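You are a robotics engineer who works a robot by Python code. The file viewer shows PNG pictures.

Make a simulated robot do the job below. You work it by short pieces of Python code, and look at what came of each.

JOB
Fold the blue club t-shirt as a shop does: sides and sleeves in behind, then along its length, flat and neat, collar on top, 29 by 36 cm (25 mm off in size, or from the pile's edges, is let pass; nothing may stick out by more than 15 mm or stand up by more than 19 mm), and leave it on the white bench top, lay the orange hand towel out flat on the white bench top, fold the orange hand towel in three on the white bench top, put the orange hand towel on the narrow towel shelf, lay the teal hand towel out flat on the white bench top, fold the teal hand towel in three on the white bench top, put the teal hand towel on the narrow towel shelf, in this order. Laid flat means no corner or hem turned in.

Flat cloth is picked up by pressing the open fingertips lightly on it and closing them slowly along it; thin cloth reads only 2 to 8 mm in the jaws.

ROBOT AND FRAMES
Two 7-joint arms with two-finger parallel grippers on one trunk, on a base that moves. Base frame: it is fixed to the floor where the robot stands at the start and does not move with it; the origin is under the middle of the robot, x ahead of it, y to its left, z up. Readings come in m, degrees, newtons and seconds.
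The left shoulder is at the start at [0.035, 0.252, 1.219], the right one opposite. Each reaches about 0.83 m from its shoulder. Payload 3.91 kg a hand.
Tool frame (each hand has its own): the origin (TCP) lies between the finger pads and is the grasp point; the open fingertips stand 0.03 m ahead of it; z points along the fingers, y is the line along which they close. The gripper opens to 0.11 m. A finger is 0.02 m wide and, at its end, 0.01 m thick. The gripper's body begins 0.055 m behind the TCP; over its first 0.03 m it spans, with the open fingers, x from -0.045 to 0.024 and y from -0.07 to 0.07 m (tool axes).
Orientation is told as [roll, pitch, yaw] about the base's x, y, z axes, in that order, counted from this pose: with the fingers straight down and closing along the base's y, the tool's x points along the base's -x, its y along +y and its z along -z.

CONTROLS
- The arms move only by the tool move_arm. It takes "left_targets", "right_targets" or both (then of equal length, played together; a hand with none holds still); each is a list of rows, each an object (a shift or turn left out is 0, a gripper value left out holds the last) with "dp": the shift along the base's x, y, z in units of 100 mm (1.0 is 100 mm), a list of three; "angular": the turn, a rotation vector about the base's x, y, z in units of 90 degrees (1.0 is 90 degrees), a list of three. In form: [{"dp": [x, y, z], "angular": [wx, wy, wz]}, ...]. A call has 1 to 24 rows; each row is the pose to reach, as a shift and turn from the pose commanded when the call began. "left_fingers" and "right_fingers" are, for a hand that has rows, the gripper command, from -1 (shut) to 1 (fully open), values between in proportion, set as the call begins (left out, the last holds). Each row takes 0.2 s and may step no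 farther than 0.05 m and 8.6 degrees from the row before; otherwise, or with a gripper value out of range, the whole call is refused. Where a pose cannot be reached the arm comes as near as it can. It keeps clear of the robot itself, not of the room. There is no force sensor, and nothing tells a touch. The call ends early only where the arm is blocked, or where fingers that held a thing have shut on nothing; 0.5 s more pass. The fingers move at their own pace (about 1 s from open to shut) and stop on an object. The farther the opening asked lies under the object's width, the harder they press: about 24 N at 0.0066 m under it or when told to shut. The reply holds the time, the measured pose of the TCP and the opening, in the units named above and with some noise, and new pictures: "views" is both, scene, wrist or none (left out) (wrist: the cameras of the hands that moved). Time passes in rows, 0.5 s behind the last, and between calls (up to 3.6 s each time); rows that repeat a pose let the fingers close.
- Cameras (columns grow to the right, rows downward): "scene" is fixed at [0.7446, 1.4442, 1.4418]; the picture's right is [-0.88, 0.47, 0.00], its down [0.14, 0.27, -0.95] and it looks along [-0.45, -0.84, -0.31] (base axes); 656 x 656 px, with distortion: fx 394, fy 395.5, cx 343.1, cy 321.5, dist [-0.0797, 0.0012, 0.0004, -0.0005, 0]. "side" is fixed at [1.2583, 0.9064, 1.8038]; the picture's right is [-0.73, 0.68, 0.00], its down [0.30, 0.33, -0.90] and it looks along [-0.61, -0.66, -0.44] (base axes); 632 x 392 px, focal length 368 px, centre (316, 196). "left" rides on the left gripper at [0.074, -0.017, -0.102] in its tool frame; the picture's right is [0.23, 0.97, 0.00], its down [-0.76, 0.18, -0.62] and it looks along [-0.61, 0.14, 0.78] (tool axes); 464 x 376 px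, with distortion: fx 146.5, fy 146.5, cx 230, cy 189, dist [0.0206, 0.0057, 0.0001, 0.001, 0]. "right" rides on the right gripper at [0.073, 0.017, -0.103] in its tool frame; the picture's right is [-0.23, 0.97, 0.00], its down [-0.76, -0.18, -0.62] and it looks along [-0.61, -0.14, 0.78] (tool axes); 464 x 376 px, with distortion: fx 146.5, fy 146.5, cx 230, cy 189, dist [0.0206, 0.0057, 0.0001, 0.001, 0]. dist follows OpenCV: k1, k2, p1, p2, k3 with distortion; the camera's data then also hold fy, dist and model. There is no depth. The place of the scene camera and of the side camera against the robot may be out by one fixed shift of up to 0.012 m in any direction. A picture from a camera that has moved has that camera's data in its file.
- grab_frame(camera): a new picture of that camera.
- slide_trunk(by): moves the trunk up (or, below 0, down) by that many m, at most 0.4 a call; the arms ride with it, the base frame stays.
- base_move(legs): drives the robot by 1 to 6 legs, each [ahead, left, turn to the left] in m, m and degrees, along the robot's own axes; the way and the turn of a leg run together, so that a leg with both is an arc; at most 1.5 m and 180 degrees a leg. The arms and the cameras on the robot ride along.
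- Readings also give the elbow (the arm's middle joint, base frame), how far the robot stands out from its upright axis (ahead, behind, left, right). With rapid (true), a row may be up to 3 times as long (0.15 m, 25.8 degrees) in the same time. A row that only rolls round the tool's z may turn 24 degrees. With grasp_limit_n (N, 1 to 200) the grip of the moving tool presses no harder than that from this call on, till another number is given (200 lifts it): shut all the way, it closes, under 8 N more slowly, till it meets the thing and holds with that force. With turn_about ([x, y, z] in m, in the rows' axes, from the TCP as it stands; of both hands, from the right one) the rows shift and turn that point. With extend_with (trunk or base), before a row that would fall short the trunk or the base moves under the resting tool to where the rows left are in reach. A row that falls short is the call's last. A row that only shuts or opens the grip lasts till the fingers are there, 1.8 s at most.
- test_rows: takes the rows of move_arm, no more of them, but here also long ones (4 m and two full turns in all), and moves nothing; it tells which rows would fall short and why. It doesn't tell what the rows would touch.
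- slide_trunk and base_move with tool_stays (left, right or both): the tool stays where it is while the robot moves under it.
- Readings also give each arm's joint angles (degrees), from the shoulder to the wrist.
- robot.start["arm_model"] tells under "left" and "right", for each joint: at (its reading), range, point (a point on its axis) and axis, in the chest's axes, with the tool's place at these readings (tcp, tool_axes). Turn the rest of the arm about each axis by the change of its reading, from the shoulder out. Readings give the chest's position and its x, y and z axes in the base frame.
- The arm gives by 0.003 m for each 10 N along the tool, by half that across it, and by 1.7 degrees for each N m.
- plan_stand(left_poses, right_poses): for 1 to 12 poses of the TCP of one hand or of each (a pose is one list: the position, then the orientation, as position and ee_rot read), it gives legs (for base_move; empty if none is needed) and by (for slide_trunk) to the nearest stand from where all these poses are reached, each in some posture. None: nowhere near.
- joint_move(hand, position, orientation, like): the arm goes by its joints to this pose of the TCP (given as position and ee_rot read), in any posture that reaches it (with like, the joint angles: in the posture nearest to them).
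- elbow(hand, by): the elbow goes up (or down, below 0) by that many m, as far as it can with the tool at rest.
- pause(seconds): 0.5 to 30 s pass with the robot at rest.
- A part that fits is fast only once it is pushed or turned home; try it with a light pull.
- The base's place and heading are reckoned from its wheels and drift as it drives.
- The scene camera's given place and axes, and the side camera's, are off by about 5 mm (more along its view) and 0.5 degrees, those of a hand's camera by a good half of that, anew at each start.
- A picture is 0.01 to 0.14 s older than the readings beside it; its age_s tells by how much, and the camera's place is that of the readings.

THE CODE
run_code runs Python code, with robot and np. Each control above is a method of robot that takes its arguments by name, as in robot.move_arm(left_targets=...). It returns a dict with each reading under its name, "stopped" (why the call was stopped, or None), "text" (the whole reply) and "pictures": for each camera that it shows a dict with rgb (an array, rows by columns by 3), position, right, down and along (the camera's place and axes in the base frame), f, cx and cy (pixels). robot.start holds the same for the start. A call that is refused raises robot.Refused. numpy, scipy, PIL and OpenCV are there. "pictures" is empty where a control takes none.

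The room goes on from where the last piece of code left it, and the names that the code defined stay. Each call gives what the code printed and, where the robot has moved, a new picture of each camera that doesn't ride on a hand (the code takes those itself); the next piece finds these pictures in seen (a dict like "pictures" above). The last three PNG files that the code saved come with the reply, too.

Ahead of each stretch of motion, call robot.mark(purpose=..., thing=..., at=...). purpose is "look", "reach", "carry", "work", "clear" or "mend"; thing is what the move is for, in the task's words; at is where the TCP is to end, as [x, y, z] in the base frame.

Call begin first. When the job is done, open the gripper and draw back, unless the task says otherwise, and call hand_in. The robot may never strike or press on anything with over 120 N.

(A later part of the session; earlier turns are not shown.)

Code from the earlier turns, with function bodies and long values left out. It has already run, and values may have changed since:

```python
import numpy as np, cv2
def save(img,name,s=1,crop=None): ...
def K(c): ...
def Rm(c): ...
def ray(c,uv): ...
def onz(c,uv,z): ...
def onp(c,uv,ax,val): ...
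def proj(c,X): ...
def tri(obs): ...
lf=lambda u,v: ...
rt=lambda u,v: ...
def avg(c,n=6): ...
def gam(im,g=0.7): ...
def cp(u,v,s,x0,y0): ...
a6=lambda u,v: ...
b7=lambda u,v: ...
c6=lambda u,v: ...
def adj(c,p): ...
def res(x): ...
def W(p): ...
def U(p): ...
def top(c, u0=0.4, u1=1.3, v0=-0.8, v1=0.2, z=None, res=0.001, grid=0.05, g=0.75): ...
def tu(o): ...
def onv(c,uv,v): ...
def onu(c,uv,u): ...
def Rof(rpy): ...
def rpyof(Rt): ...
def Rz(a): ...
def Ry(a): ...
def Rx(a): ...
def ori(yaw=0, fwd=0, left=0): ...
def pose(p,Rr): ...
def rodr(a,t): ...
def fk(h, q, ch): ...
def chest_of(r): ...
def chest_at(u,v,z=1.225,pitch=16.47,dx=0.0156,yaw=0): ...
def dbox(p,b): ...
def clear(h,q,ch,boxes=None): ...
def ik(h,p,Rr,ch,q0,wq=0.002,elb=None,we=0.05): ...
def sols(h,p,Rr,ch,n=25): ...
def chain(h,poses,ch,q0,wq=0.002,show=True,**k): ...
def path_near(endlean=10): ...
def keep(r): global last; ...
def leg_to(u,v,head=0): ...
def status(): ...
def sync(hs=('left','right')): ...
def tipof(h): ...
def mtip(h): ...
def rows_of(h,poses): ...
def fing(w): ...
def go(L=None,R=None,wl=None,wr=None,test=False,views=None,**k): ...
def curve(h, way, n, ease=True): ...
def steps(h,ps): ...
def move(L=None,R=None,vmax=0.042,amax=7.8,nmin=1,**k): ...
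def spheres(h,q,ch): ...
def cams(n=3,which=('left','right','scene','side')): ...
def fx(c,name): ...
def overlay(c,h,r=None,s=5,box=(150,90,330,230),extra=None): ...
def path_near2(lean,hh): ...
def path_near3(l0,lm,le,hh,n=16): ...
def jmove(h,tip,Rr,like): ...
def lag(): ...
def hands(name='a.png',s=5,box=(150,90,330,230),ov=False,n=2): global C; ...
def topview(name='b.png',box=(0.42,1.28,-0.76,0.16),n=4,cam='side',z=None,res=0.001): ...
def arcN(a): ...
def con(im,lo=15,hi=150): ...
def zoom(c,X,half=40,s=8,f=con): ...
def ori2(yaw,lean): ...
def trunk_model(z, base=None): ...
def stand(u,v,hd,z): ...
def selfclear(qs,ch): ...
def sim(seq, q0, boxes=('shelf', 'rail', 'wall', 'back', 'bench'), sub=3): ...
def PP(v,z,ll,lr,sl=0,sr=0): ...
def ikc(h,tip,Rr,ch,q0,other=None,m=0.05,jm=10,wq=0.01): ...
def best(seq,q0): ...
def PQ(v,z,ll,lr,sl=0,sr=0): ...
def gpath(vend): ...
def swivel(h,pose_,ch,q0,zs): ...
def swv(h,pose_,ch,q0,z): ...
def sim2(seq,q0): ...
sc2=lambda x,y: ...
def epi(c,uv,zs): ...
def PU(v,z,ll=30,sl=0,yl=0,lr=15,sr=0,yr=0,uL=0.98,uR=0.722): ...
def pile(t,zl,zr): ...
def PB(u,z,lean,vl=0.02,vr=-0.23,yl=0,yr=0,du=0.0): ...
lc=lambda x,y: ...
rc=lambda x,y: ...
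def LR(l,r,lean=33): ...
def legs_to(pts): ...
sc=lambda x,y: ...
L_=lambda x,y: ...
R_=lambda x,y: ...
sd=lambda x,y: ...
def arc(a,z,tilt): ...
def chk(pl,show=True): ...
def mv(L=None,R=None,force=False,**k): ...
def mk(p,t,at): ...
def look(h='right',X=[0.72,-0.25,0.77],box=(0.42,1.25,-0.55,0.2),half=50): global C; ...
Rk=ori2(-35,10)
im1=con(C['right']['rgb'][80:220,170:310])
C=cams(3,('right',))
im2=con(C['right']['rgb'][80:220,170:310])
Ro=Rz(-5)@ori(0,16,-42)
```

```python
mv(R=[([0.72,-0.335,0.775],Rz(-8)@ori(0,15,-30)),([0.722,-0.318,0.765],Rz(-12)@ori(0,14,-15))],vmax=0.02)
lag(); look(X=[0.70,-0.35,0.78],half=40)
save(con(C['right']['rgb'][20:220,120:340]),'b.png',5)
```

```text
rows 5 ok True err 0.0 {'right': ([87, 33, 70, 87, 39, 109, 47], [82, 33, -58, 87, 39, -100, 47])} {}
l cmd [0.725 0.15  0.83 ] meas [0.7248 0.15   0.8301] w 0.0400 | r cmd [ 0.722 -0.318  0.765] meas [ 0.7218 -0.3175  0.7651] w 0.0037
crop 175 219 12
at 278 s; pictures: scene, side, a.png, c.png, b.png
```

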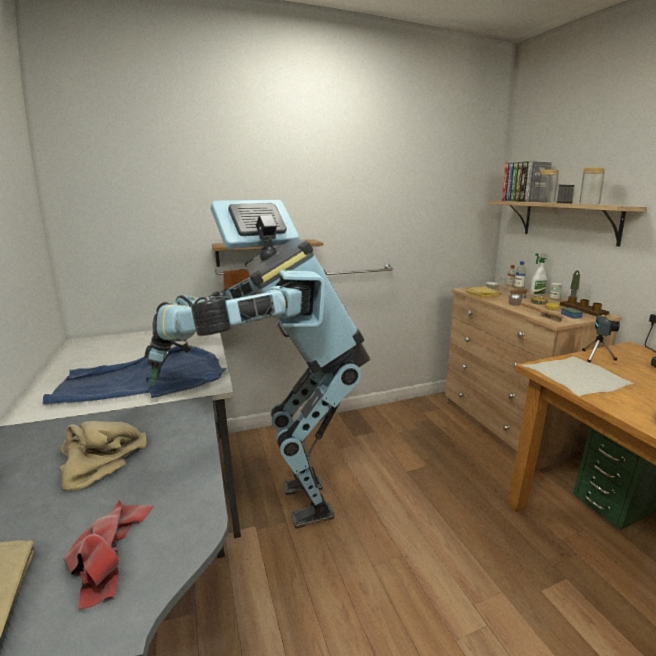

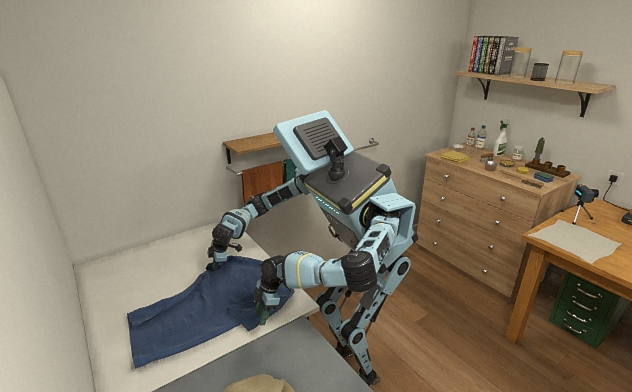

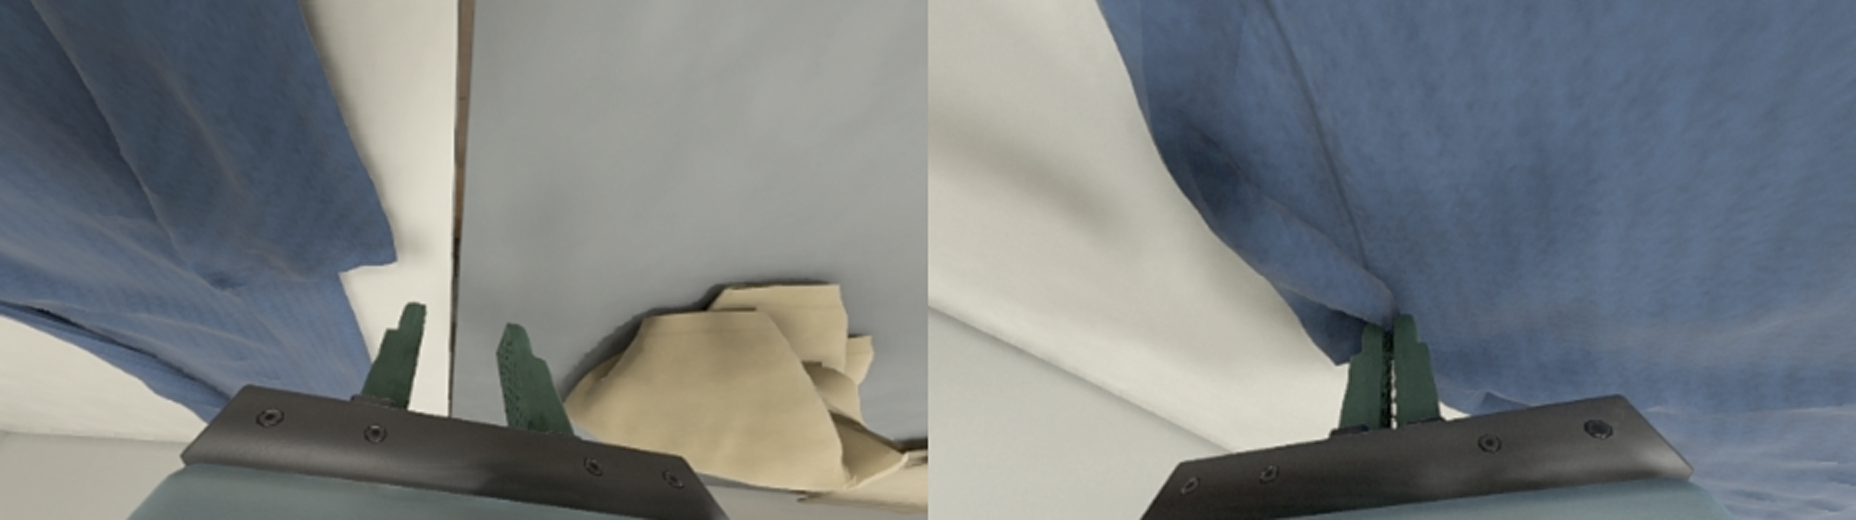

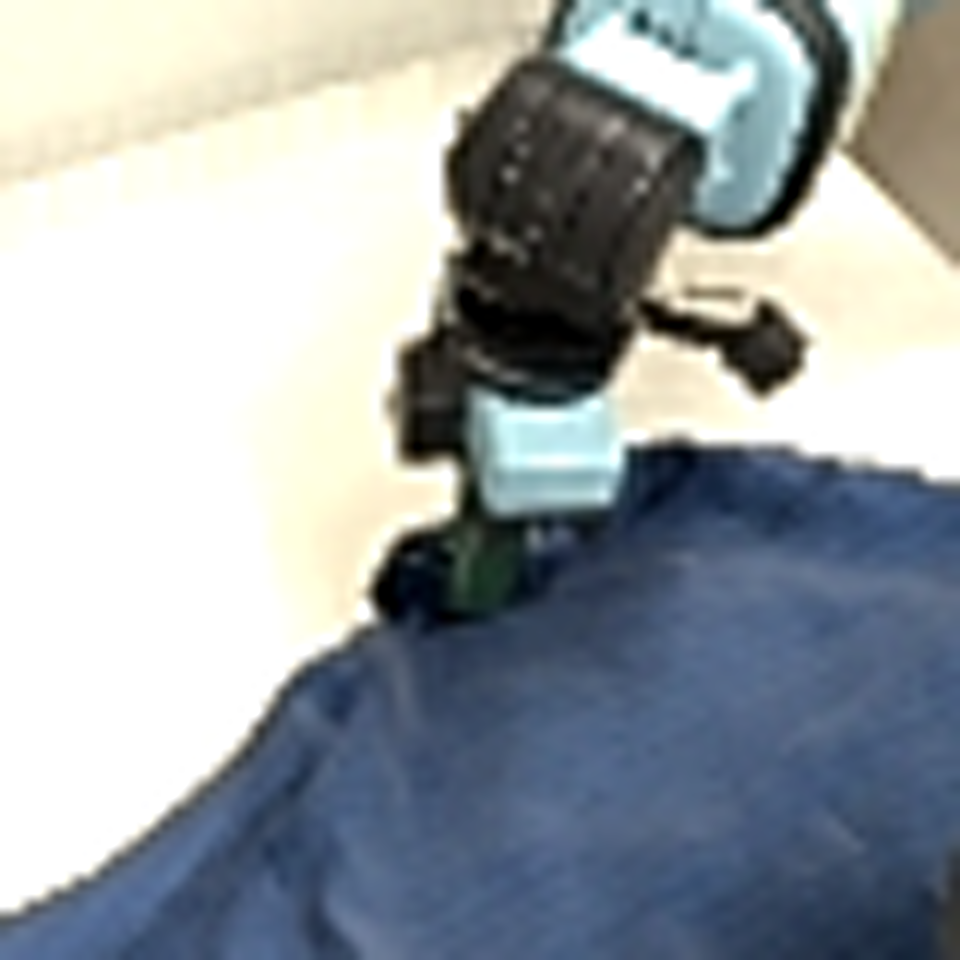

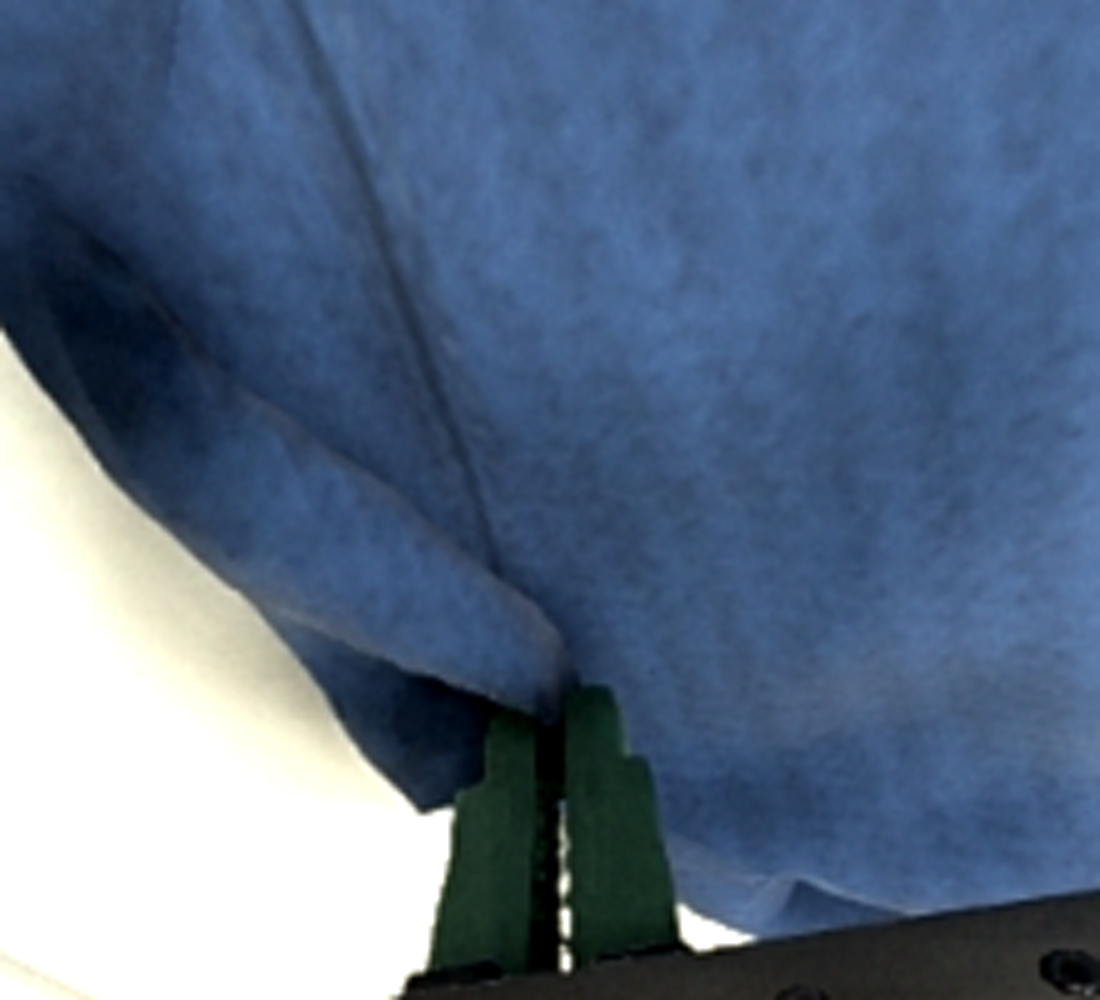

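```python
C=cams(8)
save(top(C['right'],0.58,0.90,-0.48,-0.16,z=0.75,res=0.00035,g=0.55),'a.png')
x=gam(C['right']['rgb'][90:210,130:270],0.45); save(x,'b.png',8)
save(zoom(C['side'],[0.73,-0.34,0.76],20,24,f=lambda a:gam(a,0.5)),'c.png')
for z in (0.74,0.75,0.76,0.77):
    p=onz(C['right'],(204,182),z); print(z,U(np.ravel(p)),proj(C['side'],np.ravel(p)))
```

```text
crop 190 246 24
0.74 [ 0.7645 -0.3933  0.74  ] [[199.927 266.599]]
0.75 [ 0.7539 -0.3823  0.75  ] [[202.6499 265.2476]]
0.76 [ 0.7433 -0.3714  0.76  ] [[205.3953 263.885 ]]
0.77 [ 0.7328 -0.3604  0.77  ] [[208.1634 262.5112]]
at 278 s; pictures: a.png, b.png, c.png
```

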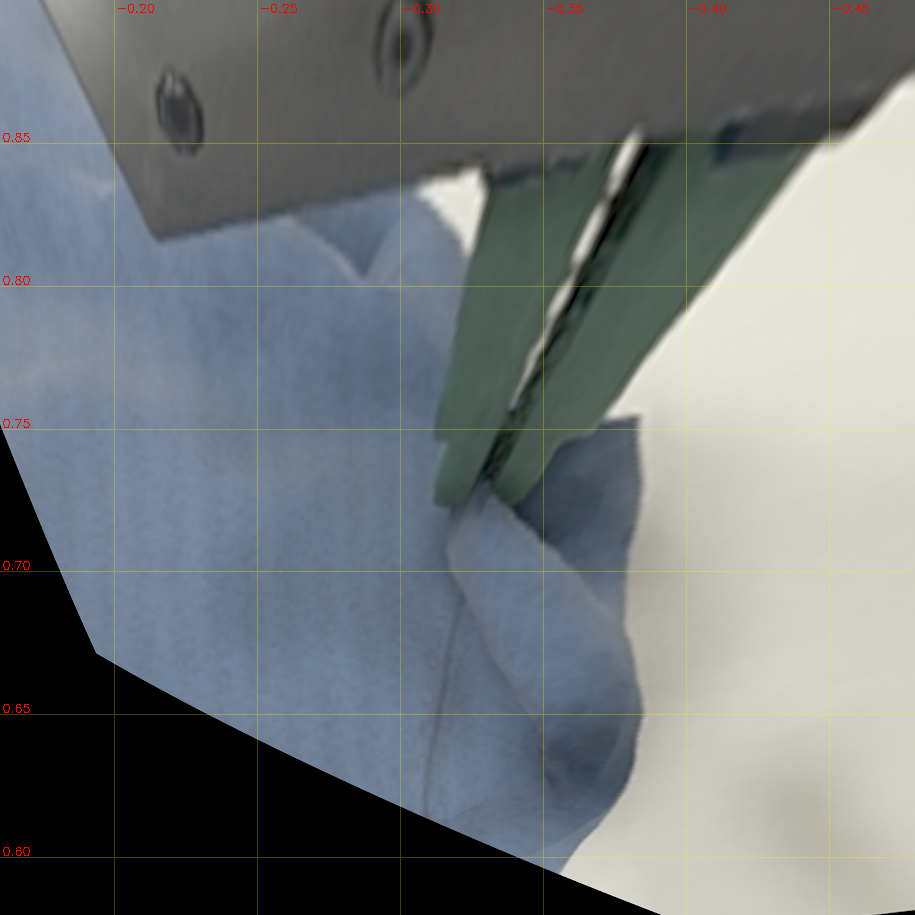

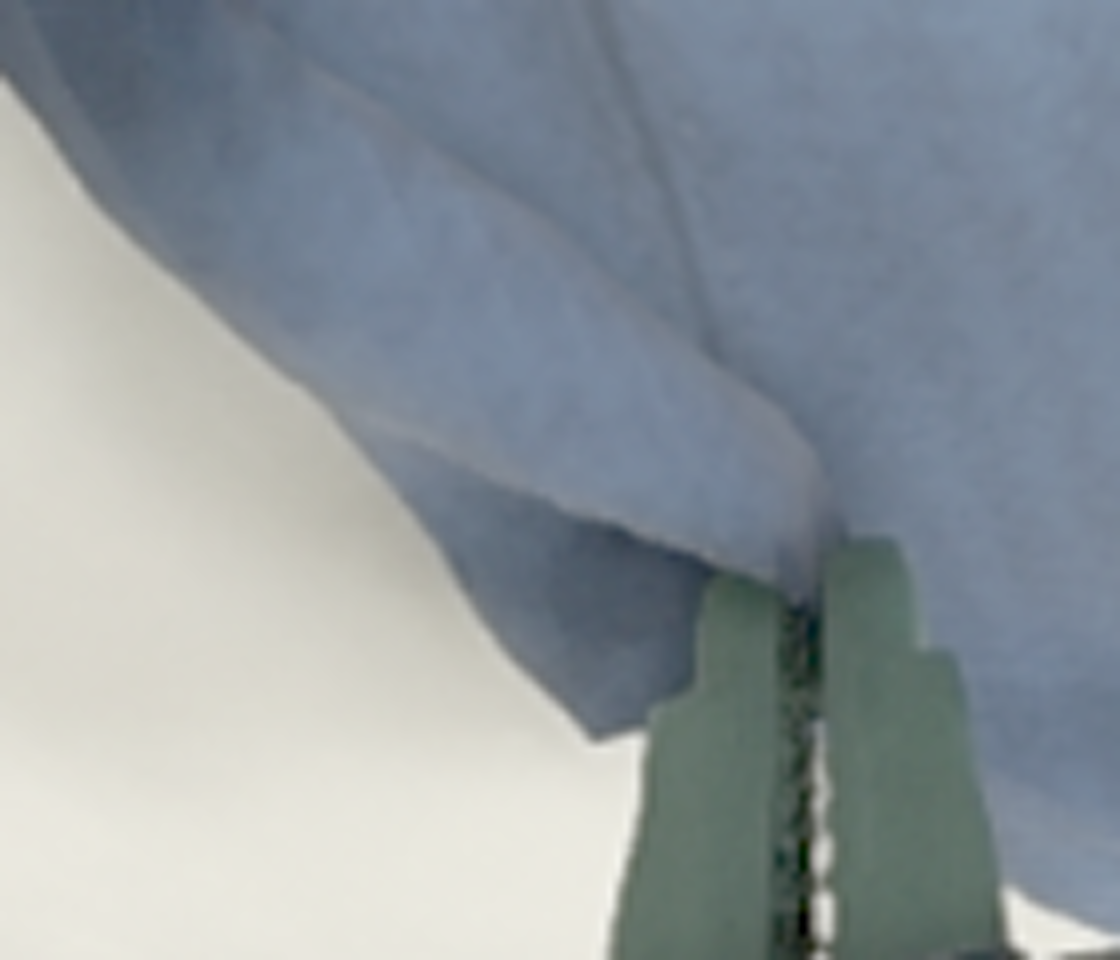

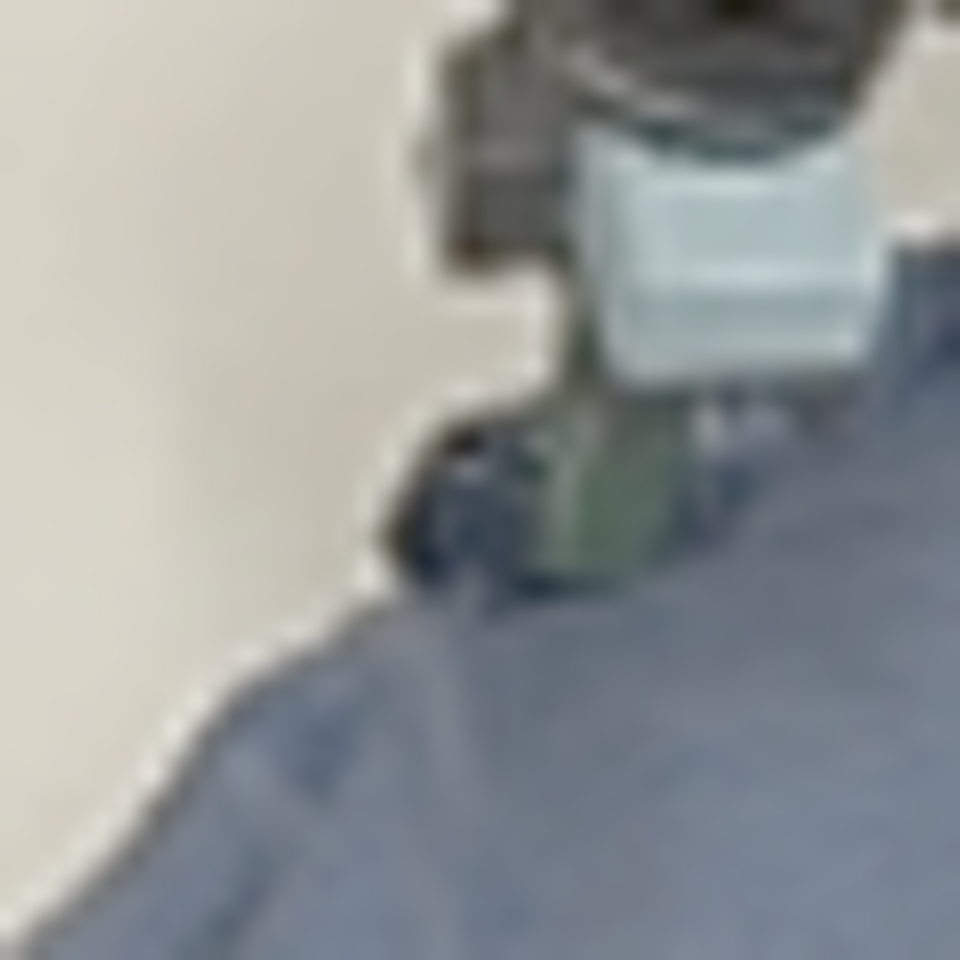

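```python
Rs=Rz(-22)@ori(0,14,-22)
mv(R=[([0.72,-0.355,0.759],Rz(-16)@ori(0,14,-24)),([0.714,-0.402,0.752],Rs)],vmax=0.022)
C=cams(3,('right',)); im1=gam(C['right']['rgb'][60:220,130:310],0.6)
Ra=Rz(-30)@ori(0,12,-14)
go(R=[([0.714,-0.402,0.754],Rs),([0.712,-0.404,0.768],Rs),([0.703,-0.415,0.79],Rz(-26)@ori(0,13,-18)),([0.695,-0.425,0.80],Ra)],wr=0.036)
lag(); look(X=[0.70,-0.38,0.76],half=40)
save(np.hstack([im1,gam(C['right']['rgb'][60:220,130:310],0.6)]),'a.png',5)
save(top(C['right'],0.56,0.88,-0.56,-0.24,z=0.745,res=0.00035,g=0.6),'b.png')
```

```text
rows 5 ok True err 0.0 {'right': ([84, 37, 61, 86, 38, 103, 49], [83, 37, -59, 81, 36, -100, 49])} {}
l cmd [0.725 0.15  0.83 ] meas [0.7251 0.1503 0.8297] w 0.0400 | r cmd [ 0.695 -0.425  0.8  ] meas [ 0.6943 -0.4244  0.8002] w 0.0355
crop 173 219 12
at 281 s; pictures: scene, side, c.png, a.png, b.png
```

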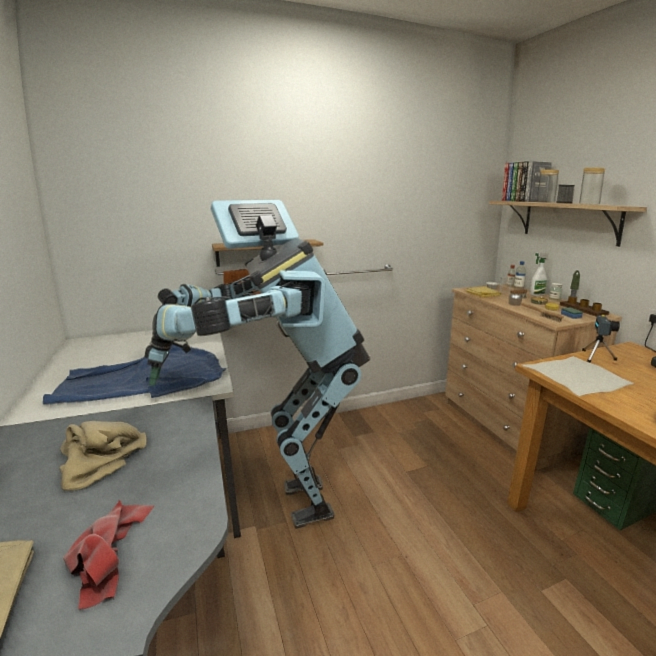

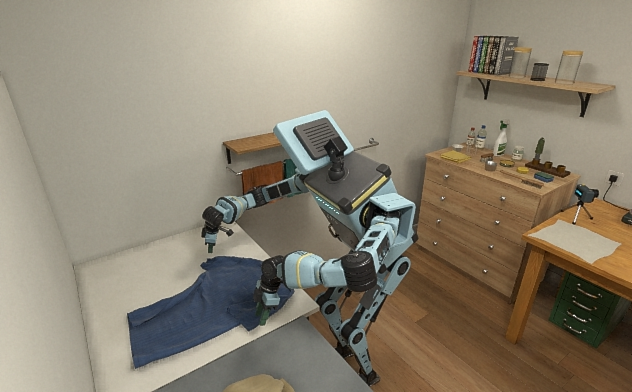

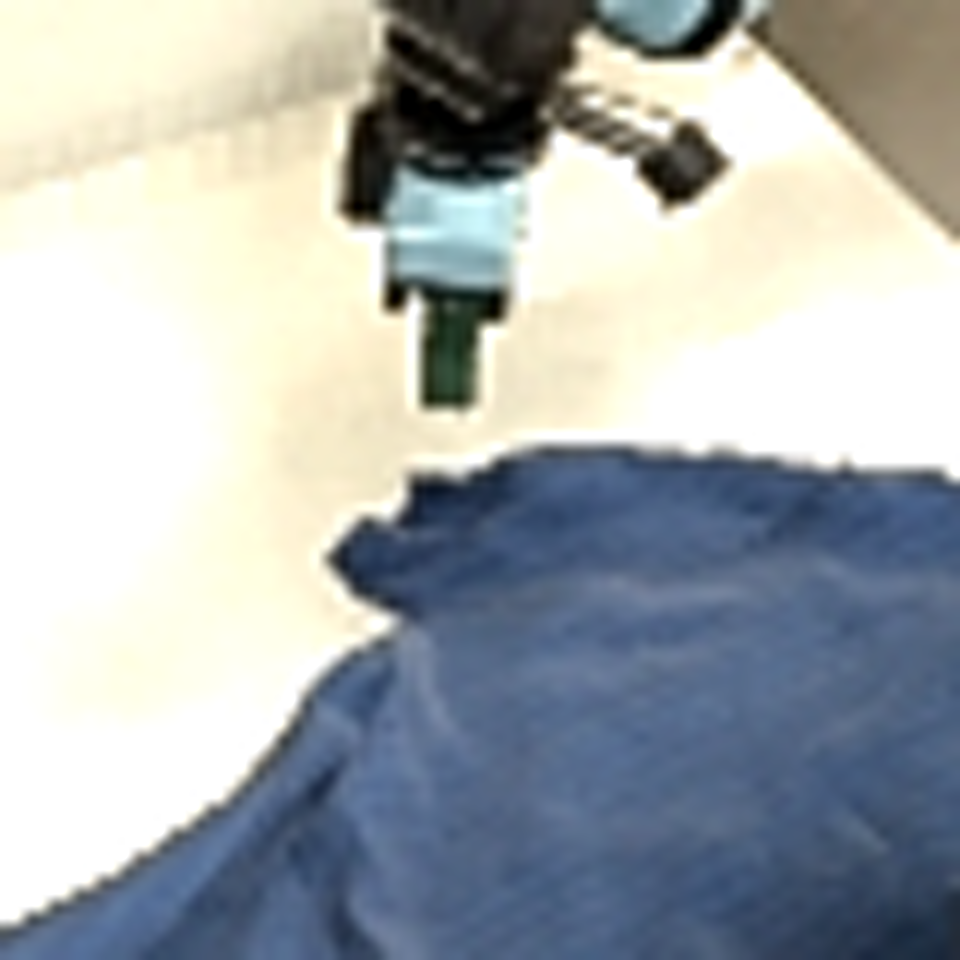

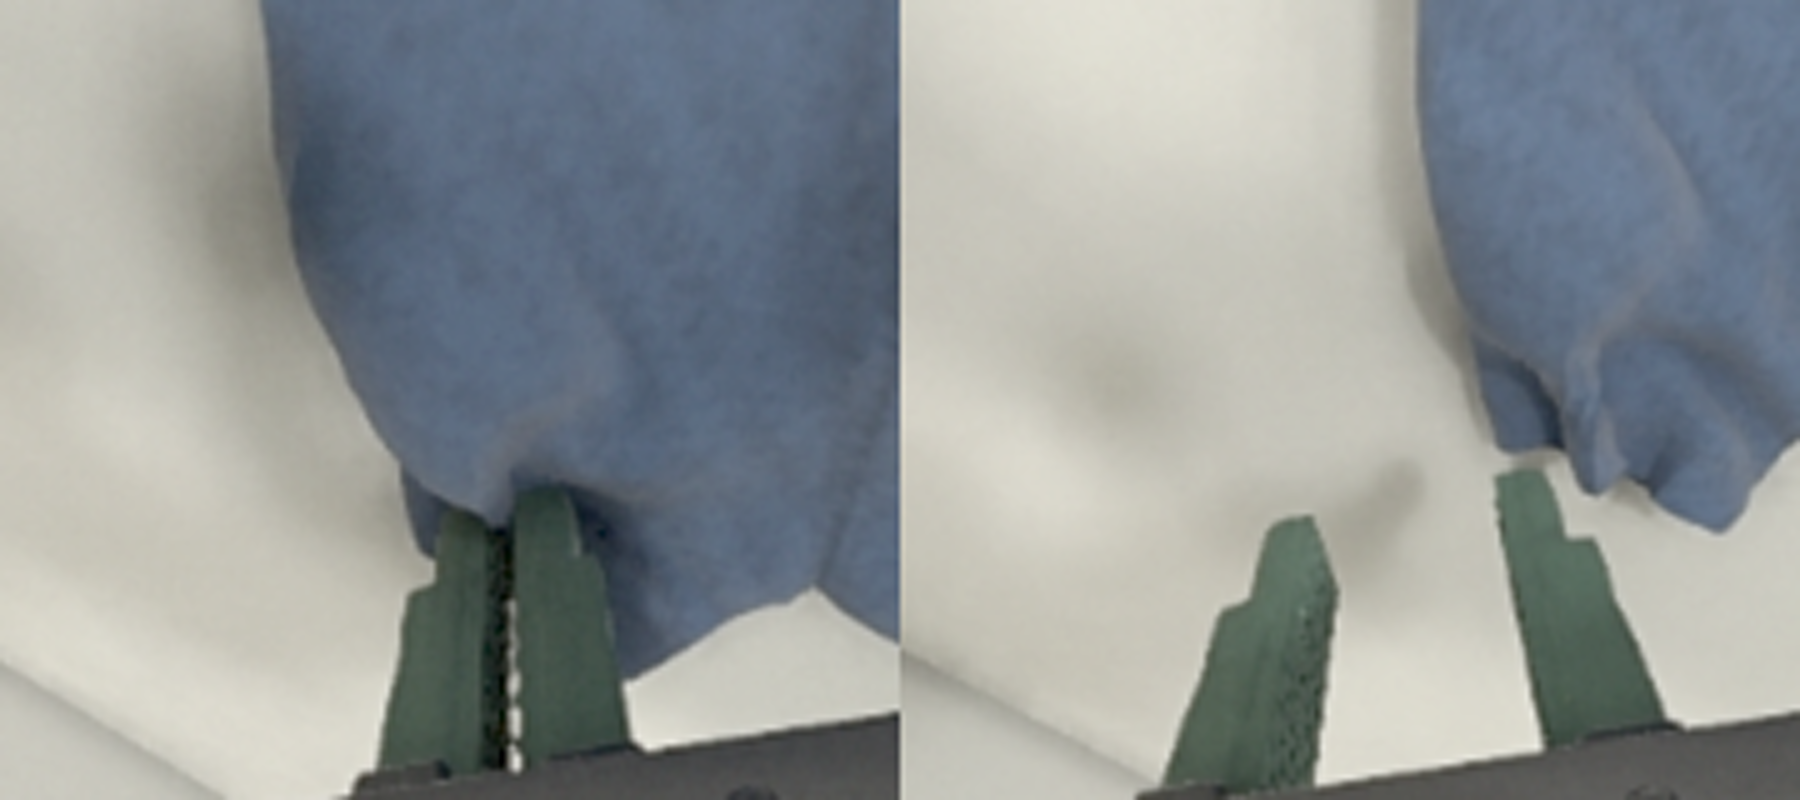

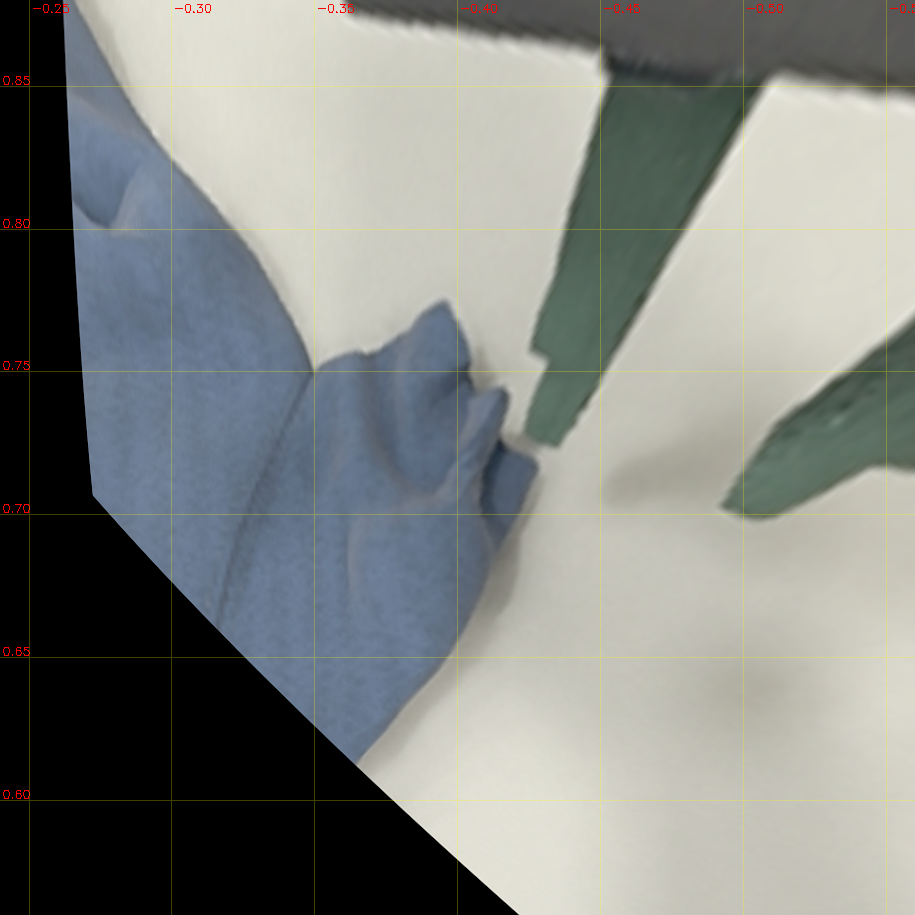

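```python
Rk=Rz(-30)@ori(0,9,4)
mk('reach','blue club t-shirt',[0.703,-0.42,0.773])
mv(R=[([0.704,-0.425,0.772],Rk),([0.7055,-0.4235,0.752],Rk)],wr=0.024,vmax=0.02)
lag()
C=cams(6,('right',)); save(gam(C['right']['rgb'][90:210,160:300],0.6),'a.png',8)
save(top(C['right'],0.62,0.80,-0.50,-0.32,z=0.747,res=0.0002,g=0.6,grid=0.01),'b.png')
```

```text
rows 5 ok True err 0.0 {'right': ([81, 47, 48, 87, 56, 102, 53], [73, 46, -42, 83, 55, -88, 49])} {'rrail': 0.042}
l cmd [0.725 0.15  0.83 ] meas [0.7251 0.1503 0.8299] w 0.0400 | r cmd [ 0.7055 -0.4235  0.752 ] meas [ 0.7051 -0.4229  0.7518] w 0.0237
at 282 s; pictures: scene, side, a.png, b.png
```

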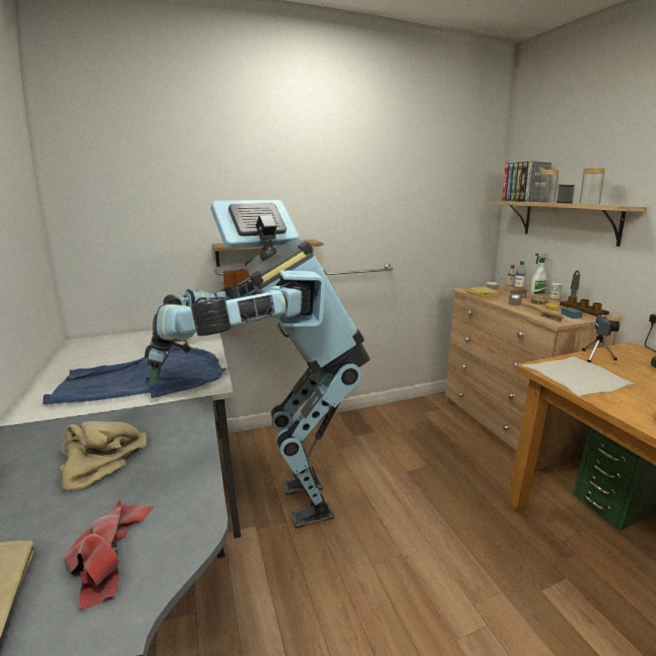

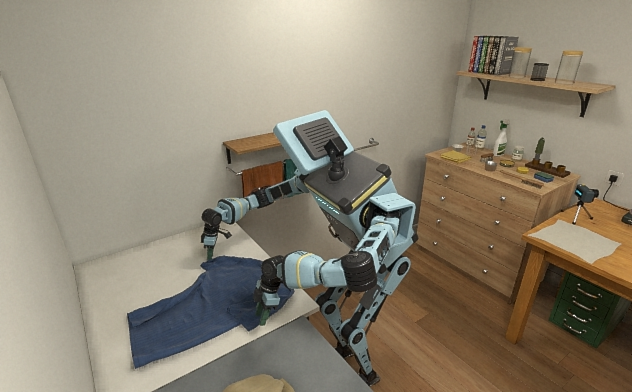

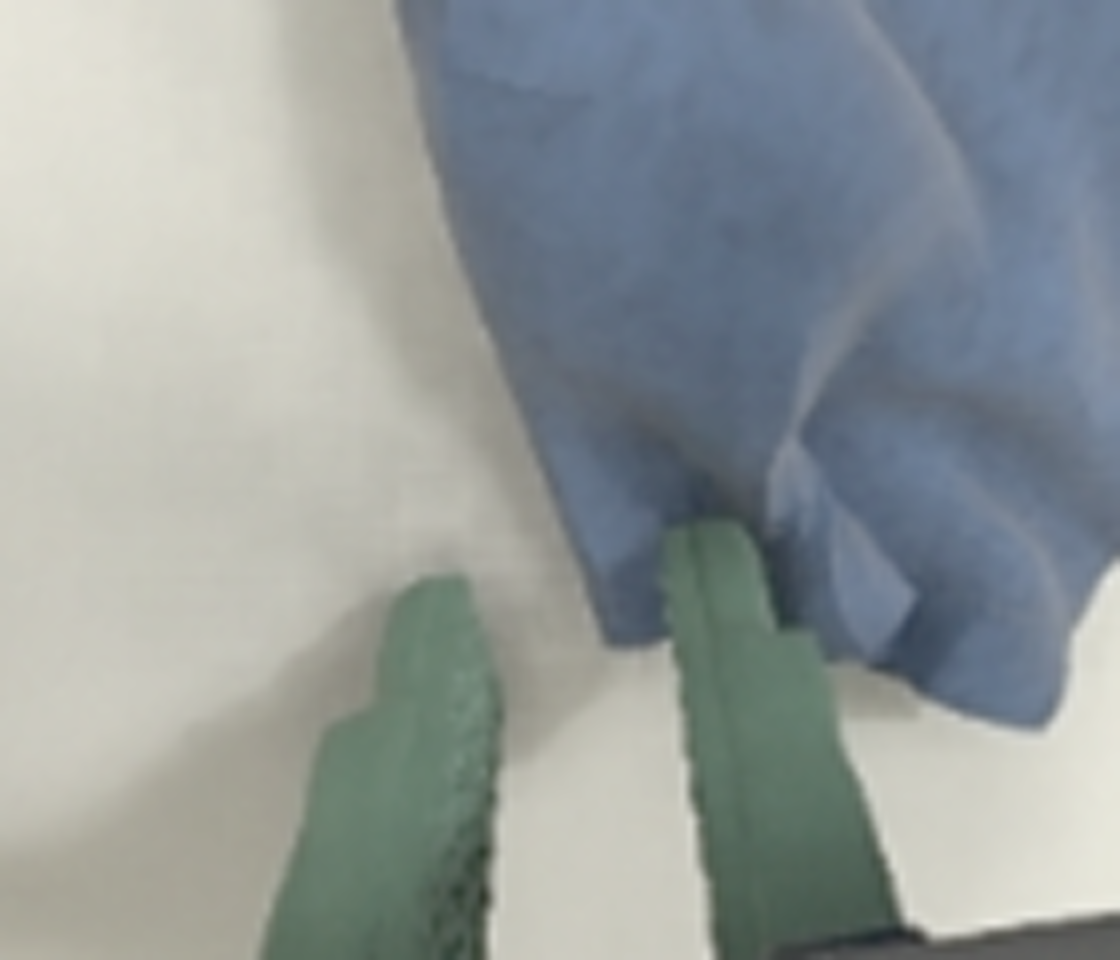

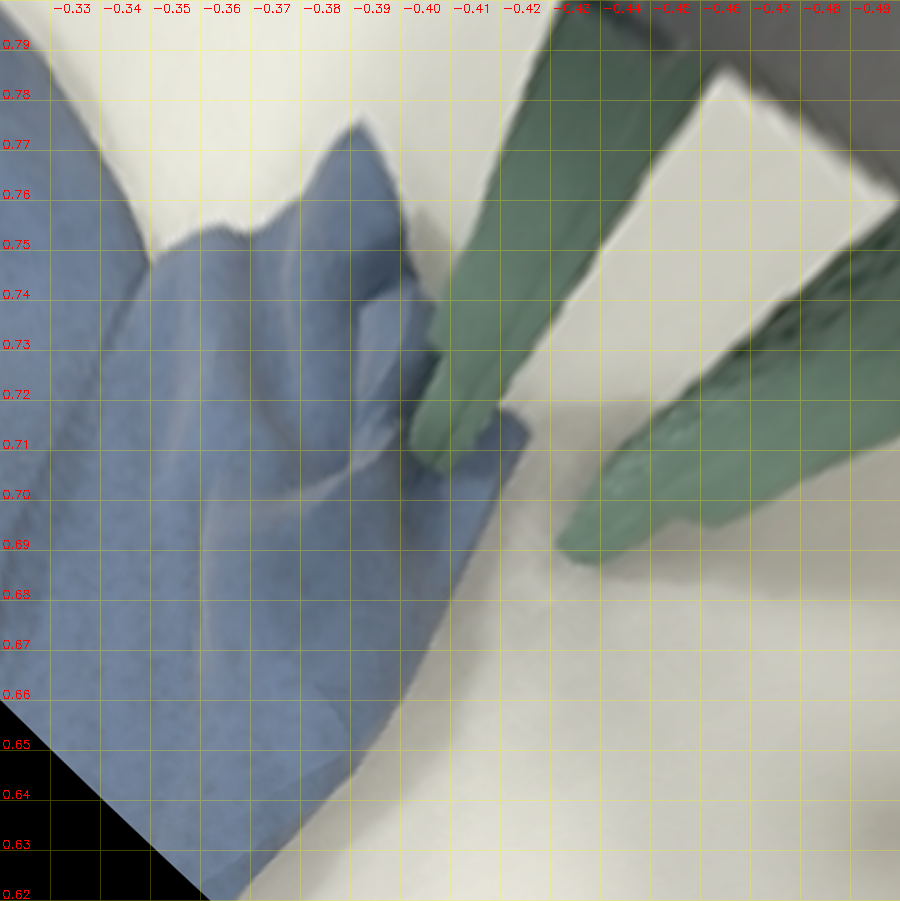

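```python
C=cams(24,('right',)); x=C['right']['rgb'][125:195,225:300].astype(np.float32)
lo,hi=np.percentile(x[x[...,2]>x[...,0]*1.15],[1,99.5])
y=np.clip((x-lo)/(hi-lo),0,1)
save((cv2.resize(y,None,fx=14,fy=14,interpolation=cv2.INTER_LANCZOS4).clip(0,1)*255).astype(np.uint8),'a.png')
C2=cams(12,('side','scene'))
save(np.hstack([zoom(C2['side'],[0.72,-0.40,0.76],16,24,f=lambda a:gam(a,0.5)),zoom(C2['scene'],[0.72,-0.40,0.76],16,24,f=lambda a:gam(a,0.5))]),'b.png')
```

```text
crop 192 243 24
crop 150 329 24
at 282 s; pictures: a.png, b.png
```

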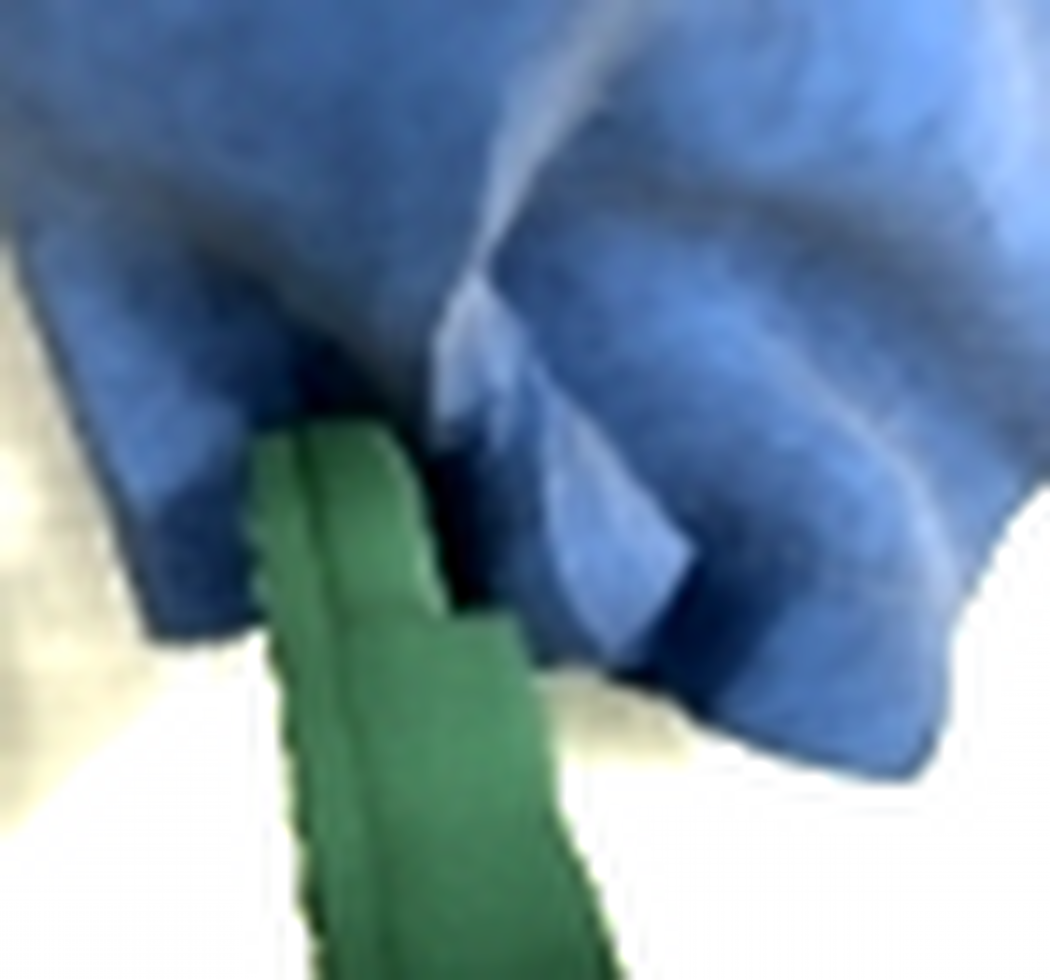

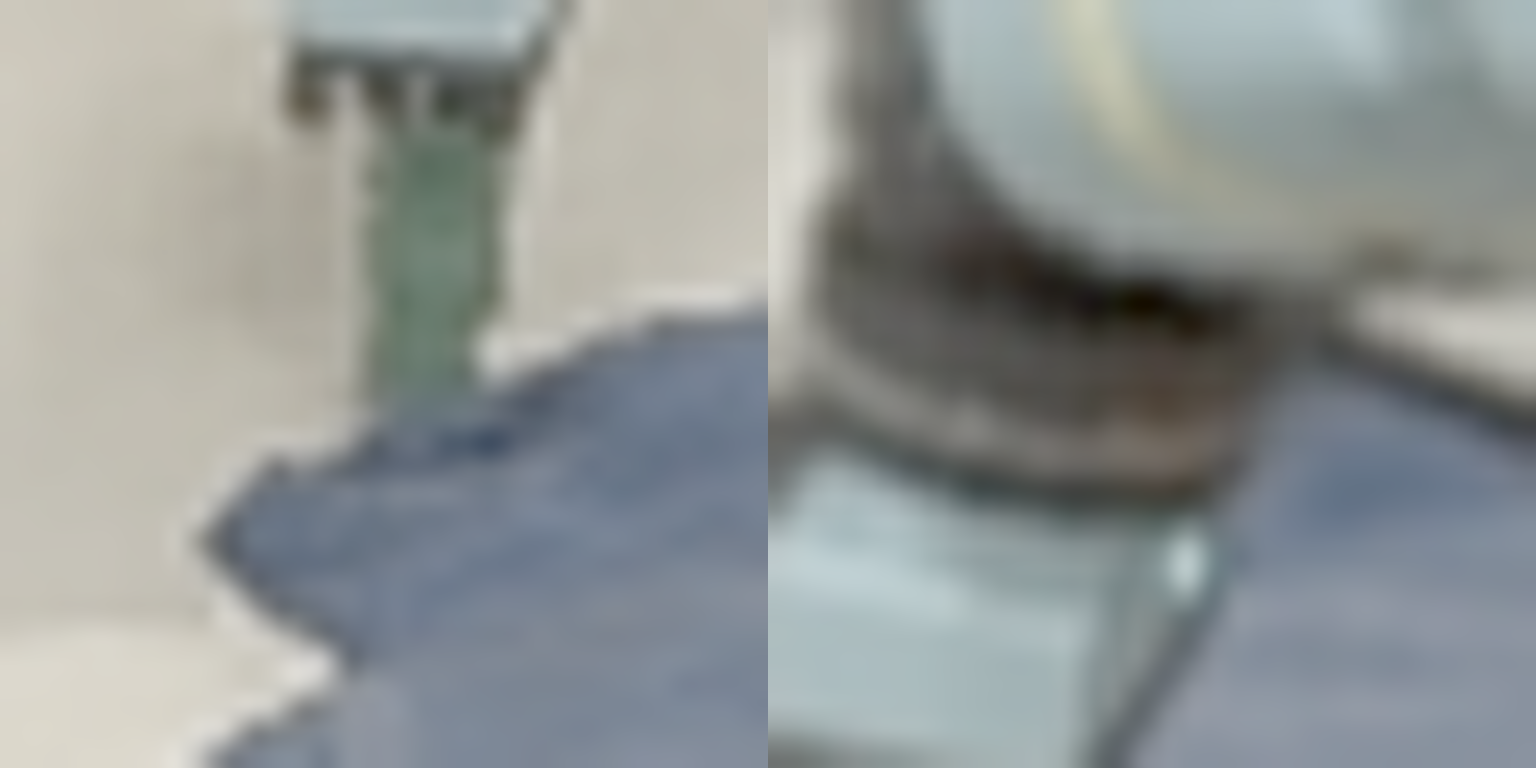

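```python
go(R=[([0.7055,-0.4205,0.747],Rk),([0.7055,-0.4195,0.7425],Rk)]); lag()
go(R=[([0.7055,-0.419,0.7425],Rk),([0.7055,-0.4185,0.7425],Rk)],wr=0.012)
go(R=[([0.7055,-0.418,0.743],Rk)]*2,wr=0); lag()
C=cams(3,('right',)); im1=gam(C['right']['rgb'][60:220,130:310],0.6)
mk('work','blue club t-shirt',[0.70,-0.35,0.88])
mv(R=[([0.704,-0.415,0.79],Rz(-25)@ori(0,12,0)),([0.70,-0.375,0.855],Rz(-15)@ori(0,20,-5))],vmax=0.03)
lag(); look(X=[0.70,-0.36,0.80],half=40)
save(np.hstack([im1,gam(C['right']['rgb'][60:220,130:310],0.6)]),'a.png',5)
```

```text
l cmd [0.725 0.15  0.83 ] meas [0.7248 0.1503 0.83  ] w 0.0400 | r cmd [ 0.7055 -0.4195  0.7425] meas [ 0.7055 -0.4193  0.7456] w 0.0237
l cmd [0.725 0.15  0.83 ] meas [0.7247 0.1504 0.83  ] w 0.0400 | r cmd [ 0.7055 -0.418   0.743 ] meas [ 0.7058 -0.4173  0.7455] w 0.0022
rows 5 ok True err 0.0 {'right': ([81, 48, 46, 103, 54, 99, 49], [81, 48, -46, 103, 49, -99, 48])} {'rrail': 0.037}
l cmd [0.725 0.15  0.83 ] meas [0.7251 0.1502 0.8298] w 0.0400 | r cmd [ 0.7   -0.375  0.855] meas [ 0.6997 -0.3746  0.855 ] w 0.0022
crop 174 214 12
at 292 s; pictures: scene, side, b.png, c.png, a.png
```

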